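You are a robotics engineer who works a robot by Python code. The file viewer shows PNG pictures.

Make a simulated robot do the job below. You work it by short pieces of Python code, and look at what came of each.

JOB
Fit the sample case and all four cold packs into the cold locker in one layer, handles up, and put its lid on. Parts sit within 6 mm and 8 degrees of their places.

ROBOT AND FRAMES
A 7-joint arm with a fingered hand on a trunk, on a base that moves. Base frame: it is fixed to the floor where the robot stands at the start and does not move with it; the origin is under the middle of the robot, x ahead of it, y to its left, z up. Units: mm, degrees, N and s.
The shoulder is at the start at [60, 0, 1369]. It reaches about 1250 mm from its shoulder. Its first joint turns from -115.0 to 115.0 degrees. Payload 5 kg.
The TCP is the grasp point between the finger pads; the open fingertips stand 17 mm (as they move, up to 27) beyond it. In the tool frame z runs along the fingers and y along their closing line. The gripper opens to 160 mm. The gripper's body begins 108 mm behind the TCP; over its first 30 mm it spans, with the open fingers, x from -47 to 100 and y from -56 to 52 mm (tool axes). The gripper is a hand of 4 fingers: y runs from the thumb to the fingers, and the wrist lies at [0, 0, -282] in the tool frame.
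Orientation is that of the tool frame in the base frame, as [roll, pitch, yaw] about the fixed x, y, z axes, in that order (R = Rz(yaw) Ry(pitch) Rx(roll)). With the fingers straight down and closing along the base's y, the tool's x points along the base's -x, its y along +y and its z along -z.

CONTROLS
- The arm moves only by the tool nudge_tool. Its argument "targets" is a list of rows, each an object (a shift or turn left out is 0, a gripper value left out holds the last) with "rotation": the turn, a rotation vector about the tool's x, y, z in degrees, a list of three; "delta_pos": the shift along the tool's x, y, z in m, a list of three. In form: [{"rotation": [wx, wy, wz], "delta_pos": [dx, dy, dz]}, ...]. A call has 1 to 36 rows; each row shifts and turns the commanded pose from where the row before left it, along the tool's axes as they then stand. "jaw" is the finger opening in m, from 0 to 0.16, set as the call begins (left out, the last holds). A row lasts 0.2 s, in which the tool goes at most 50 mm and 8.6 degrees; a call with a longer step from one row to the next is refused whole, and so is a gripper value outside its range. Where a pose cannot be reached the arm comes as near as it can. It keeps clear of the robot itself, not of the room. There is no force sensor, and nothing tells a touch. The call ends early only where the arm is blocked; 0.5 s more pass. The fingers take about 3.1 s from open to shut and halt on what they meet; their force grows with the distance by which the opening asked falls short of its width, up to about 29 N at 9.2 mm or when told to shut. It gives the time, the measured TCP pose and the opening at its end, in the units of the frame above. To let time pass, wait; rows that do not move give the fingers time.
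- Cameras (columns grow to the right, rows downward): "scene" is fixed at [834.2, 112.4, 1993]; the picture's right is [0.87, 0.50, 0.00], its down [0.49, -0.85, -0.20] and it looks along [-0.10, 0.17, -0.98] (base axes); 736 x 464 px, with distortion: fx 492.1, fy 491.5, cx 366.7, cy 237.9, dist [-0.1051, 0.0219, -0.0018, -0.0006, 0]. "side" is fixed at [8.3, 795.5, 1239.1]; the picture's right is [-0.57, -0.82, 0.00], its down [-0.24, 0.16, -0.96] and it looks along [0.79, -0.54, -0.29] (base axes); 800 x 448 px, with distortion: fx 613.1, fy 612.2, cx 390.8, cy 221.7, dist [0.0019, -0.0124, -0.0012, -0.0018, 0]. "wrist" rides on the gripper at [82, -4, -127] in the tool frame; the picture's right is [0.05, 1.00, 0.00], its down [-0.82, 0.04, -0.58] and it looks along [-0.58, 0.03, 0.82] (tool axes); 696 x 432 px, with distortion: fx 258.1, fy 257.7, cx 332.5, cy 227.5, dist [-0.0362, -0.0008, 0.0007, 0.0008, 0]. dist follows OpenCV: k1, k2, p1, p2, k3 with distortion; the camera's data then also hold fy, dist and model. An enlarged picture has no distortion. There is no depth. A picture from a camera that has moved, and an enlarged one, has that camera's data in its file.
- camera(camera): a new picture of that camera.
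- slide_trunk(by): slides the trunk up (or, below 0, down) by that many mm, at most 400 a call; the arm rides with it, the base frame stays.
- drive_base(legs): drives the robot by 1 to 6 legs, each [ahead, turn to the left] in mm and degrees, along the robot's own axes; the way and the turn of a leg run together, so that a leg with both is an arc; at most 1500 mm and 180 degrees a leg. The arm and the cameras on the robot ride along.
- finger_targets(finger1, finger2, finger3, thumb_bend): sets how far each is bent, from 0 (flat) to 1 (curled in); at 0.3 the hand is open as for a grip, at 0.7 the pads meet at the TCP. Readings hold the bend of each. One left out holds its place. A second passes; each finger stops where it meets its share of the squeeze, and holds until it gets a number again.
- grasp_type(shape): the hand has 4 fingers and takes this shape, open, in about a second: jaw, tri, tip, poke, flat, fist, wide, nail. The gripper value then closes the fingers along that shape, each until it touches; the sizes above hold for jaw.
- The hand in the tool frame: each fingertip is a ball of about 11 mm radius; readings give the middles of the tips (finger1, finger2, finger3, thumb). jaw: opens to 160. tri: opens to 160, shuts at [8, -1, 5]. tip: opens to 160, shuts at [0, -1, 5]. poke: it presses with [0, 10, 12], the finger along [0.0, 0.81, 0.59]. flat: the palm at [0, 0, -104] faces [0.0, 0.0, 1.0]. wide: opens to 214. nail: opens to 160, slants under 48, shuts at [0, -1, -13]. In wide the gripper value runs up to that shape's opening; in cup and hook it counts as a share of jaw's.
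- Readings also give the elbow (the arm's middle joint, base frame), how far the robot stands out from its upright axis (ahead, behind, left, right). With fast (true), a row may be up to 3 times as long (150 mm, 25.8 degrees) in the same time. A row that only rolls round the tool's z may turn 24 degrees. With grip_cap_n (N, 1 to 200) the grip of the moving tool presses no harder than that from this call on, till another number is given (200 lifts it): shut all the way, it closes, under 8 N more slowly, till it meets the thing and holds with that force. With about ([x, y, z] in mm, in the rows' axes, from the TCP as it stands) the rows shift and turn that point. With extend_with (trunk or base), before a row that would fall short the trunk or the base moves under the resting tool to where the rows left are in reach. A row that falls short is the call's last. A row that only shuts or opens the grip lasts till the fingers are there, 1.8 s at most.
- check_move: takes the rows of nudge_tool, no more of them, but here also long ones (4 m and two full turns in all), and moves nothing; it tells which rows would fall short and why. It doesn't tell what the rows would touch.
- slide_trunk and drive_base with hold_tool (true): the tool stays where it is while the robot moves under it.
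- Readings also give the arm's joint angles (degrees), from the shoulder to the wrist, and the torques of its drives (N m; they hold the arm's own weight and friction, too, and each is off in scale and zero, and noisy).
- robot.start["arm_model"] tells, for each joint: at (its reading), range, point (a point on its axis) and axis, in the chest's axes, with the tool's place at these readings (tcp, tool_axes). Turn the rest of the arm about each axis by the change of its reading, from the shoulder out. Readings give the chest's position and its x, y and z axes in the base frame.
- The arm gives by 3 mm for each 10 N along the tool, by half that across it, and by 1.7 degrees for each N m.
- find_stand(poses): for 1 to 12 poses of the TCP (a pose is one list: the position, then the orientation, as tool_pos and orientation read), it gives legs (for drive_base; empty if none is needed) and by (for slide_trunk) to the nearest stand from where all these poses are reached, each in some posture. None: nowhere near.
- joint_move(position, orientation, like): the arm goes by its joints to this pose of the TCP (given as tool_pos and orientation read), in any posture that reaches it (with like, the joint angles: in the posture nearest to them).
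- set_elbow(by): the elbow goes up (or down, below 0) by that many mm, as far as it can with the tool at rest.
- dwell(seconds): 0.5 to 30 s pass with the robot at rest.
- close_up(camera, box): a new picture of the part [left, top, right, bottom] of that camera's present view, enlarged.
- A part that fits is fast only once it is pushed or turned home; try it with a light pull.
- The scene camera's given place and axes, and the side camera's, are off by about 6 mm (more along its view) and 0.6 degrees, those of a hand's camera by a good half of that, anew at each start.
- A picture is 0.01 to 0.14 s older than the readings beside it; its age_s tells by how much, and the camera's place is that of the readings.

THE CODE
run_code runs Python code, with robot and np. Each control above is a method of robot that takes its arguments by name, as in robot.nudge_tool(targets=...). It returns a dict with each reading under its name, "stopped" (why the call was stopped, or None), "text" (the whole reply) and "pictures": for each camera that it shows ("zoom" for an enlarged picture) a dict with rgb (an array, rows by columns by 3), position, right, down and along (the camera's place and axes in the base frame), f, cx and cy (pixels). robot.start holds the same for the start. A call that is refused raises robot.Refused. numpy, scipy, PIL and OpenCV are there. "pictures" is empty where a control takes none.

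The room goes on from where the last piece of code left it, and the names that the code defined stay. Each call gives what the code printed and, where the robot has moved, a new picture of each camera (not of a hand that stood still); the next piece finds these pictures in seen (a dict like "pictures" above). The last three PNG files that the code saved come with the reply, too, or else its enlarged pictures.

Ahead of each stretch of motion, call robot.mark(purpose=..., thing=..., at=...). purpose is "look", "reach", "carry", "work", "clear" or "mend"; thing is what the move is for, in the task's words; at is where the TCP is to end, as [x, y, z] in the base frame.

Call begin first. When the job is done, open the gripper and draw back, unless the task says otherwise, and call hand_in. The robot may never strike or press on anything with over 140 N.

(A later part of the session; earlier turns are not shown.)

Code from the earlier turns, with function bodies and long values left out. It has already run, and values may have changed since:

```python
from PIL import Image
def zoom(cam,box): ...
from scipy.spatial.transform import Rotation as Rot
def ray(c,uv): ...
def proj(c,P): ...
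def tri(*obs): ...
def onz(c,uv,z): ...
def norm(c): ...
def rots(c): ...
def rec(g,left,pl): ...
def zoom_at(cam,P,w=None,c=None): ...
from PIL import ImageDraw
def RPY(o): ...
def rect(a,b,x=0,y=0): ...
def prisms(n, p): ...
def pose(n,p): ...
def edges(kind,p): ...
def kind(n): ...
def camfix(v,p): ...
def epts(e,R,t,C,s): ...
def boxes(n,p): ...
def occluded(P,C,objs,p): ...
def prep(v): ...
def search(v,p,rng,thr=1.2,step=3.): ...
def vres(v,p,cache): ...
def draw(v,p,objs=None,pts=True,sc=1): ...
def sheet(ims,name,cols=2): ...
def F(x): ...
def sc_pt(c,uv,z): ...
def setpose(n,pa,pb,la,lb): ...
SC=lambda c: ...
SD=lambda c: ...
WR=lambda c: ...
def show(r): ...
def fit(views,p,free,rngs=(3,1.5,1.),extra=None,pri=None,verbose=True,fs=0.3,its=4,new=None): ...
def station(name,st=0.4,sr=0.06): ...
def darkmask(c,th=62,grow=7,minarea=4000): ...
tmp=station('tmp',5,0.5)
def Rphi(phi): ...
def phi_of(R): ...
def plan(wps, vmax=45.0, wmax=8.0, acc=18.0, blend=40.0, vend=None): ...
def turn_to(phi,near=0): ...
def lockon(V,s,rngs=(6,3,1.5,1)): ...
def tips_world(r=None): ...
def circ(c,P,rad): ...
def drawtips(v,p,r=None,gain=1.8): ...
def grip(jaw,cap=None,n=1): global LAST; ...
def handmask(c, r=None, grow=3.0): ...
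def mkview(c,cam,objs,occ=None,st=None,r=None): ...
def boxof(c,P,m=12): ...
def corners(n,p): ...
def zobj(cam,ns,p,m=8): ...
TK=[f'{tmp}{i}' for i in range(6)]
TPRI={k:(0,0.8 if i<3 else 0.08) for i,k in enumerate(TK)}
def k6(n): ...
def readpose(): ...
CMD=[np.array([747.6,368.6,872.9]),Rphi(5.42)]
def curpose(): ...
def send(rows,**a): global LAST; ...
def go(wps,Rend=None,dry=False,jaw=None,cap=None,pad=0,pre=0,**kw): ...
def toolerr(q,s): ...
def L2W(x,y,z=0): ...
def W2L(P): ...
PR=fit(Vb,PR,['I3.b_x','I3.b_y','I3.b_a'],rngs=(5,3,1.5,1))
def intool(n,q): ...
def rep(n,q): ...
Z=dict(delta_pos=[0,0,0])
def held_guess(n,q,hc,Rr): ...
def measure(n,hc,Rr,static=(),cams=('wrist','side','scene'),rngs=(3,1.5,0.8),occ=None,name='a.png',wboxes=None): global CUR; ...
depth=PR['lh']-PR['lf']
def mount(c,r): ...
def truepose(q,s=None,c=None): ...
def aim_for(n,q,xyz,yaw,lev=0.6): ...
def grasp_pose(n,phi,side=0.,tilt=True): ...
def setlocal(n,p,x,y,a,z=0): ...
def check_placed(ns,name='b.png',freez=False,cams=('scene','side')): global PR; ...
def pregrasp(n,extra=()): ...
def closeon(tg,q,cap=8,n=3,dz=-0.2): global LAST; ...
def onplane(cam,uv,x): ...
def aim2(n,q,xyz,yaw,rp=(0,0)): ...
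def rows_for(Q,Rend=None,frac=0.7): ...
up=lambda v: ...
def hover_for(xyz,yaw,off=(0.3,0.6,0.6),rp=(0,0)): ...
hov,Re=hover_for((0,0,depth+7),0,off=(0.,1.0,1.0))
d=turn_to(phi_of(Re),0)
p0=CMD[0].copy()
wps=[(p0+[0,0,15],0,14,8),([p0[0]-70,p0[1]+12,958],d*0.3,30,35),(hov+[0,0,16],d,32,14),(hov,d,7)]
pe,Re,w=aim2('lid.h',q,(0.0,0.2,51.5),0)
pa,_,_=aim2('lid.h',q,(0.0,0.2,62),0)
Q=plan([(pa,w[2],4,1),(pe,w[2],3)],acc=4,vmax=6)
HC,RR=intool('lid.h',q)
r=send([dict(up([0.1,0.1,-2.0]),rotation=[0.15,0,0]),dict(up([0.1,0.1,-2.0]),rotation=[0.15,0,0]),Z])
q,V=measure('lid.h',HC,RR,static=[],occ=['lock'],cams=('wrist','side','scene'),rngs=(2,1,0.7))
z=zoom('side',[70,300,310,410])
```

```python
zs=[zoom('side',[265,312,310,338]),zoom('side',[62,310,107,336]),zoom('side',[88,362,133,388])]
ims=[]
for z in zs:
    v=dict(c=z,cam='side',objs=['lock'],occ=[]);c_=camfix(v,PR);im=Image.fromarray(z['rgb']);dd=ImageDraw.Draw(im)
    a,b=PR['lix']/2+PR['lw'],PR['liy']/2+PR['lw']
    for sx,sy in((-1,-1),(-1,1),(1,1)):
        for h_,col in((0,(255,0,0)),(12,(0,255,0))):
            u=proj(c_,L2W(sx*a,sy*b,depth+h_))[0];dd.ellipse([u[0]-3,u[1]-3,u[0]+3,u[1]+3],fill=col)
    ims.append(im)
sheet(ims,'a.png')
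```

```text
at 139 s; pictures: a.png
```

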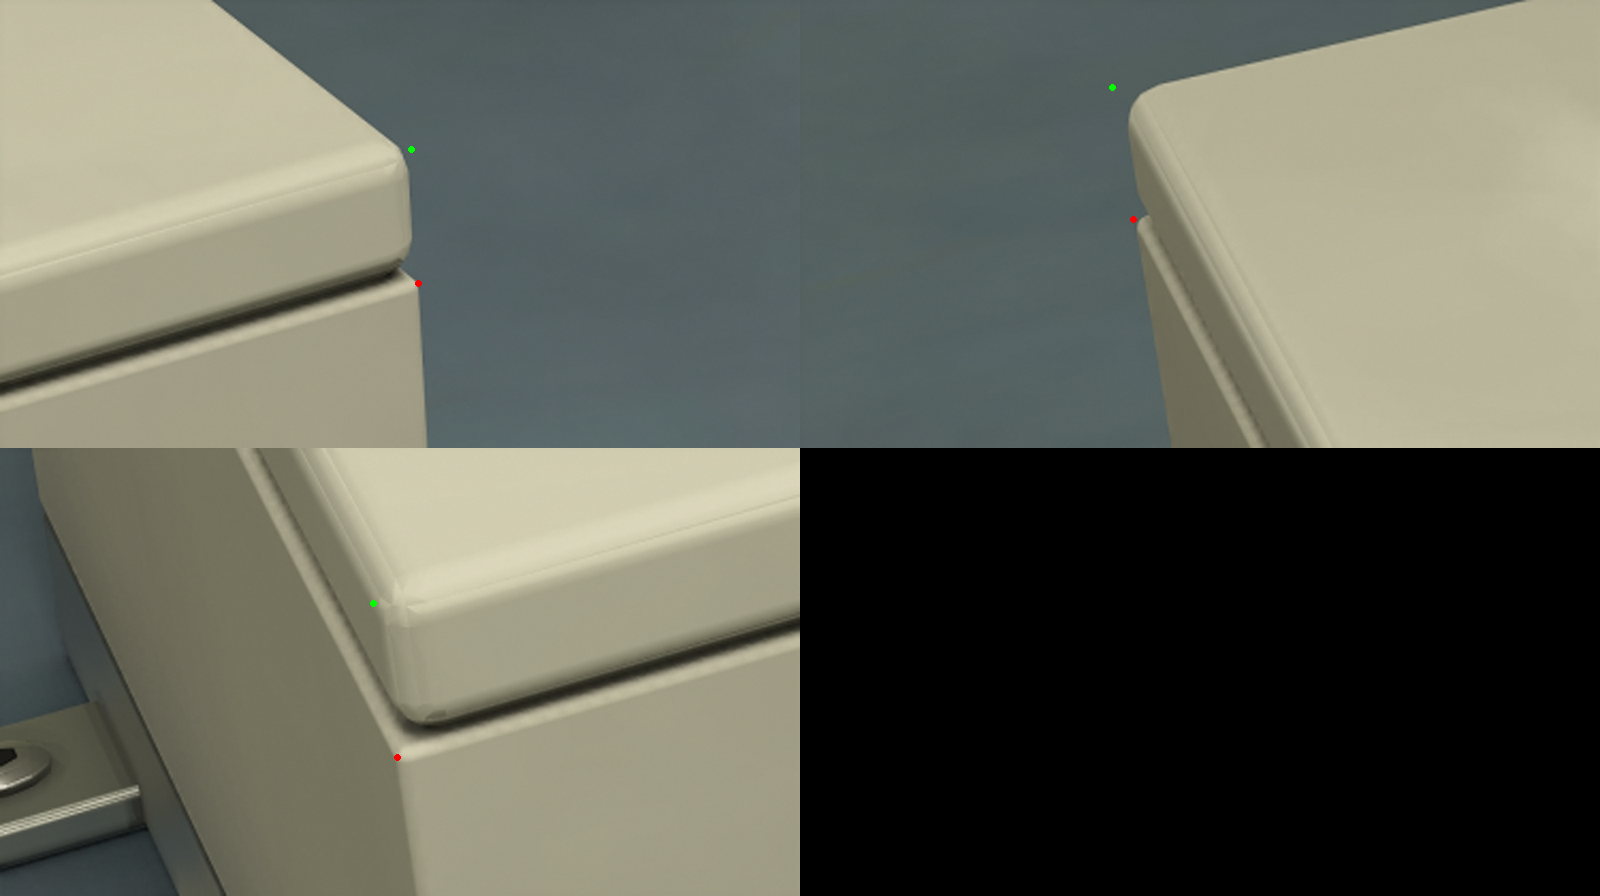

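```python
robot.mark(purpose='clear',thing='lid',at=[690,545,1075])
r=send([up([0,0,2.3]),up([0,0,2.3]),Z,Z],jaw=0.045);show(r)
if r['opening']>28:
    p0=CMD[0].copy()
    r=go([(p0+[0,0,55],0,25,25),([690,545,1075],0,40)],acc=12,vmax=40,pad=1,jaw=0.16)
    CUR={c_:robot.camera(camera=c_)['pictures'][c_] for c_ in ('wrist','scene','side')}
    q=dict(PR);setlocal('lid.p',q,-0.2,-0.4,0.1,53);q.update({'lid.p_r':0.,'lid.p_p':0.})
    V=[mkview(zobj(cam,['lid.p'],q),cam,['lid.p'],['lid.p'],st=tmp if cam=='wrist' else None) for cam in ('side','scene','wrist')]
    for v in V: v['skip']=lambda n,k,ty:ty=='b'
    q=fit(V,q,TK+k6('lid.p'),rngs=(2,1,0.7),pri=TPRI);print(np.round(W2L(pose('lid.p',q)[1]),2),q['lid.p_a']-PR['lock_a'])
    sheet([draw(v,q) for v in V],'a.png')
    a=robot.start['pictures']['side']['rgb'].astype(float);b=CUR['side']['rgb'].astype(float)
    a2=robot.start['pictures']['scene']['rgb'].astype(float);b2=CUR['scene']['rgb'].astype(float)
    sheet([Image.fromarray(np.clip(np.abs(x-y)*3,0,255).astype(np.uint8)) for x,y in((a,b),(a2,b2))],'b.png')
```

```text
{'time': 140.1, 'stopped': None, 'tool_pos': [745.8, 604.5, 924.4], 'orientation': [179.3, 0.5, 90.8], 'opening': 47.5, 'fingertips': [[29.6, 30.8, 6.5], [0.0, 31.1, 5.7], [-29.4, 31.3, 6.8], [0.4, -37.8, 3.0]], 'bend': [0.6, 0.6, 0.6, 0.57], 'joint angles': [-18.6, 58.5, -28.3, 109.2, 58.0, 27.4, -3.0], 'robot x, y, heading': [275.5, 127.4, 49.8], 'chest position': [278.0, 128.9, 1373.0]}
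rows 9 aim [ 690.  545. 1075.] read-aim [ 0.3 -2.6  0.1] rot [0.07, -0.04, 0.04]
{'time': 142.2, 'stopped': None, 'tool_pos': [690.3, 542.4, 1075.1], 'orientation': [179.1, 0.3, 90.8], 'opening': 158.6, 'fingertips': [[29.9, 90.7, 6.1], [0.4, 90.3, 6.0], [-30.0, 90.9, 6.0], [0.2, -91.3, 4.0]], 'bend': [0.3, 0.3, 0.3, 0.31], 'joint angles': [-27.7, 39.9, -38.7, 125.0, 49.0, 30.9, 0.6], 'robot x, y, heading': [275.5, 127.4, 49.8], 'chest position': [278.2, 128.8, 1373.1]}
st:tmp:0=1.45(0.33) st:tmp:1=-1.12(0.32) st:tmp:2=0.56(0.24) st:tmp:3=-0.01(0.06) st:tmp:4=0.10(0.06) st:tmp:5=0.01(0.05) lid.p_x=744.41(0.05) lid.p_y=605.55(0.07) lid.p_z=889.04(0.07) lid.p_r=0.04(0.05) lid.p_p=-0.04(0.06) lid.p_a=0.51(0.04)
med|res| [(173, 0.05), (131, 0.17), (208, 0.05)]
[-0.1 -0.4 53.3] 0.0790658997920678
at 142 s; pictures: scene, wrist, side, a.png, b.png
```

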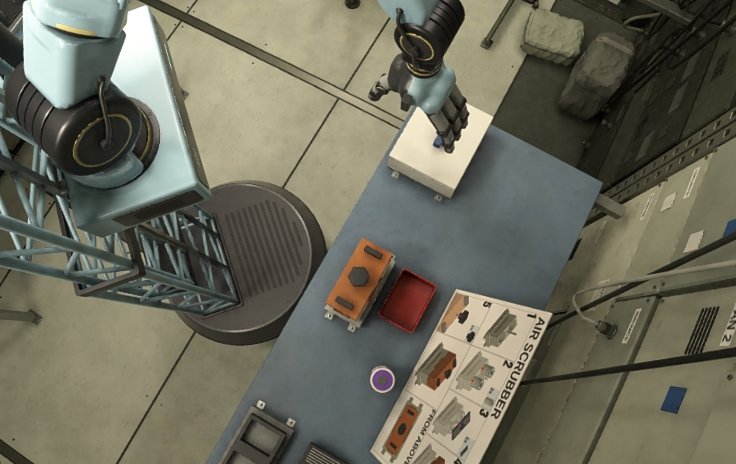

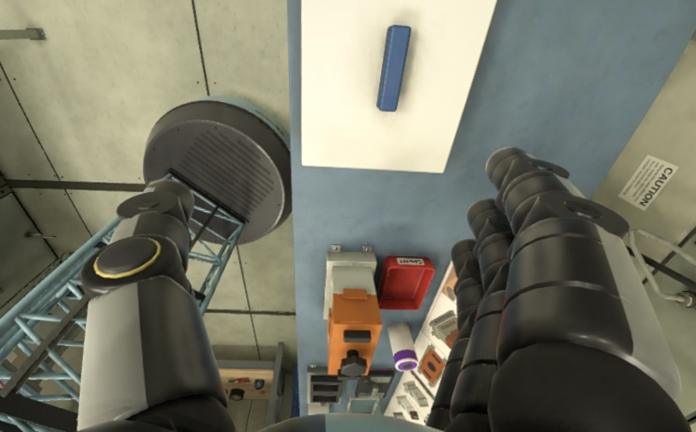

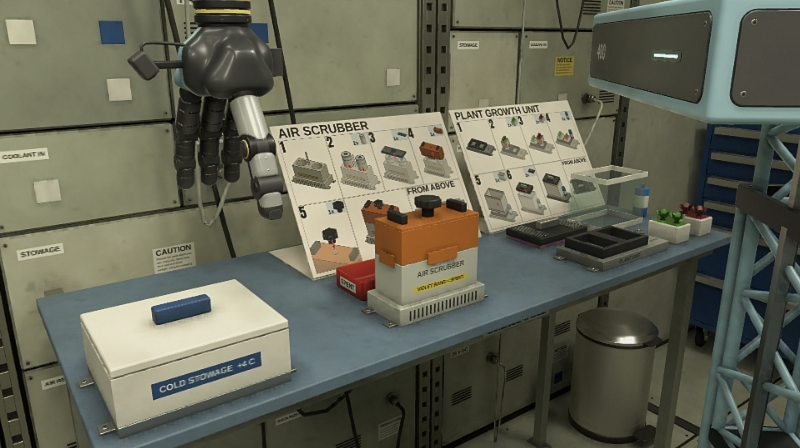

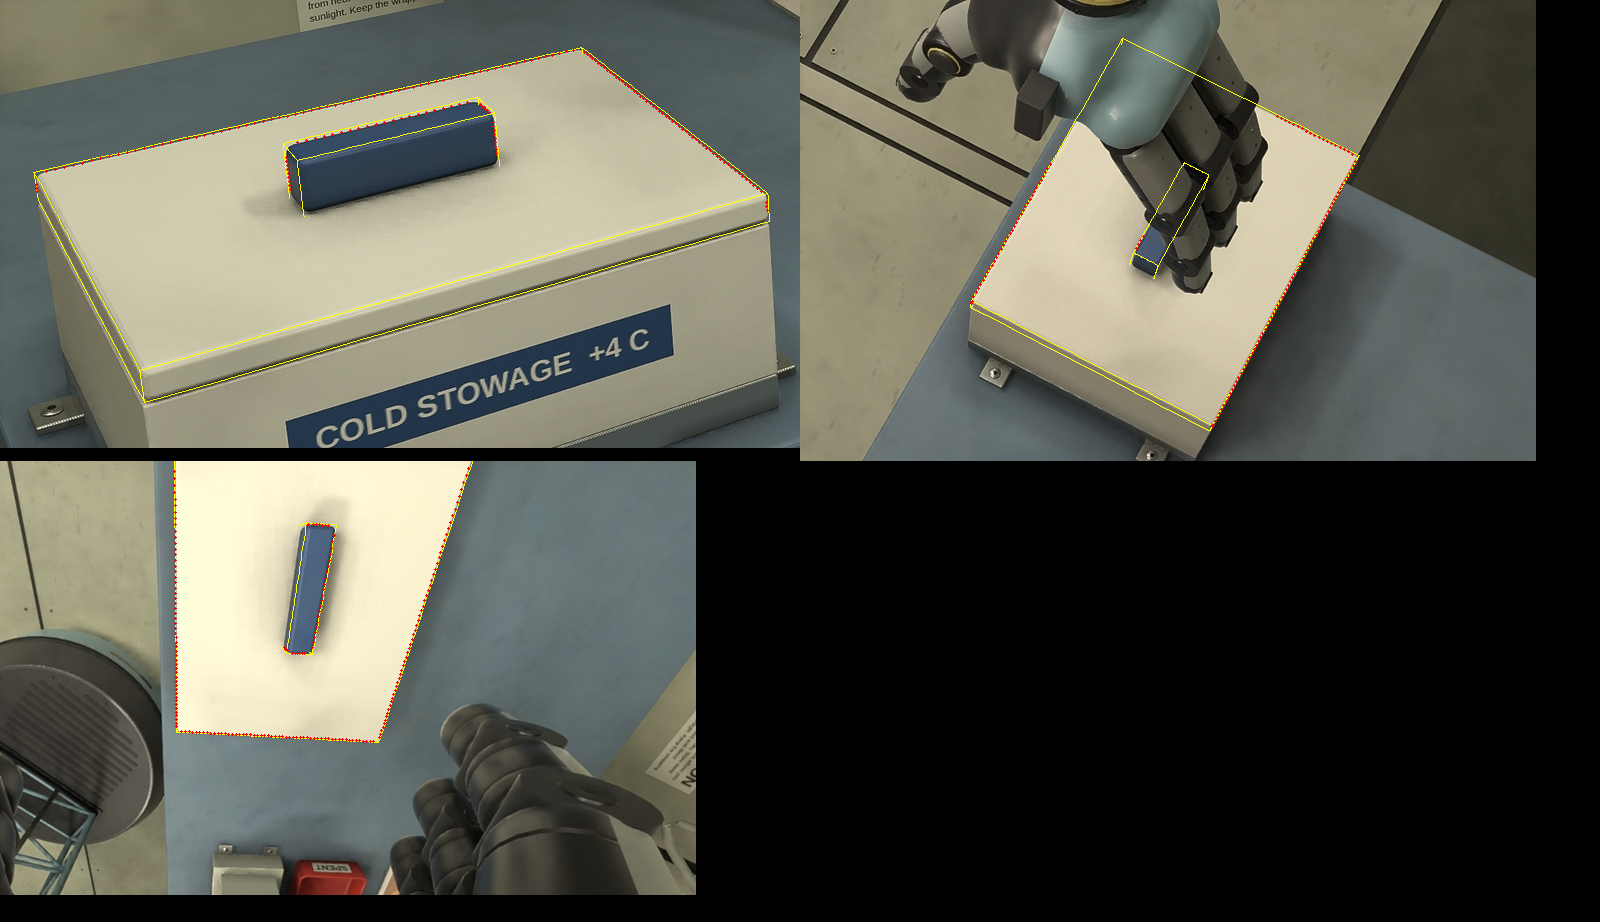

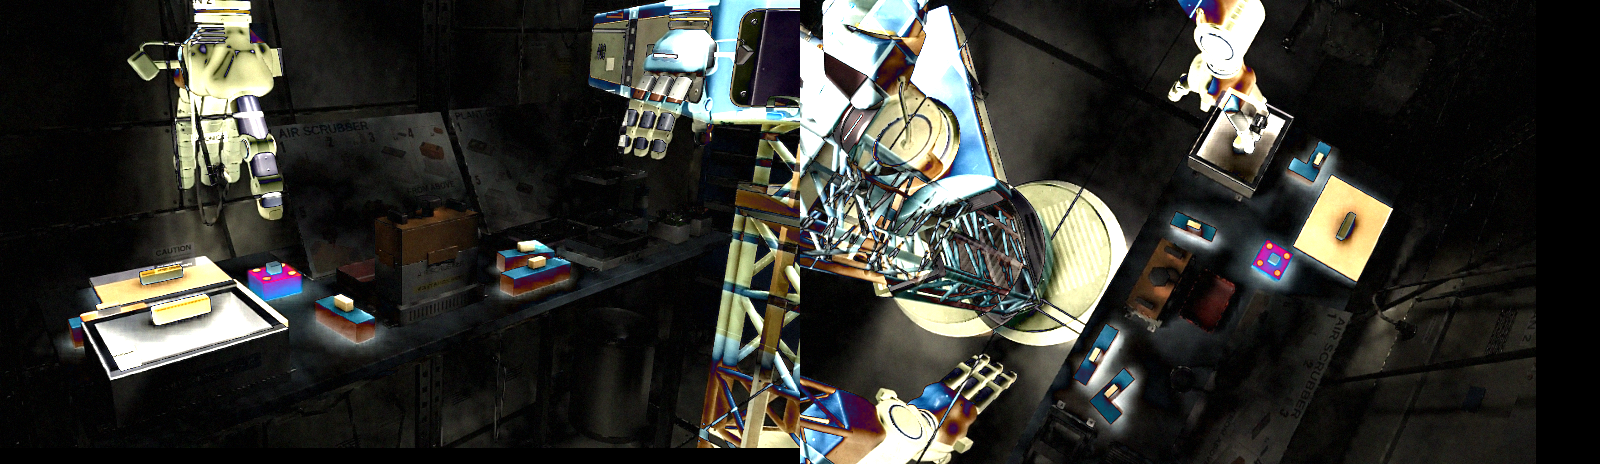

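Request:
hand_in()

```text
Handed in.
```

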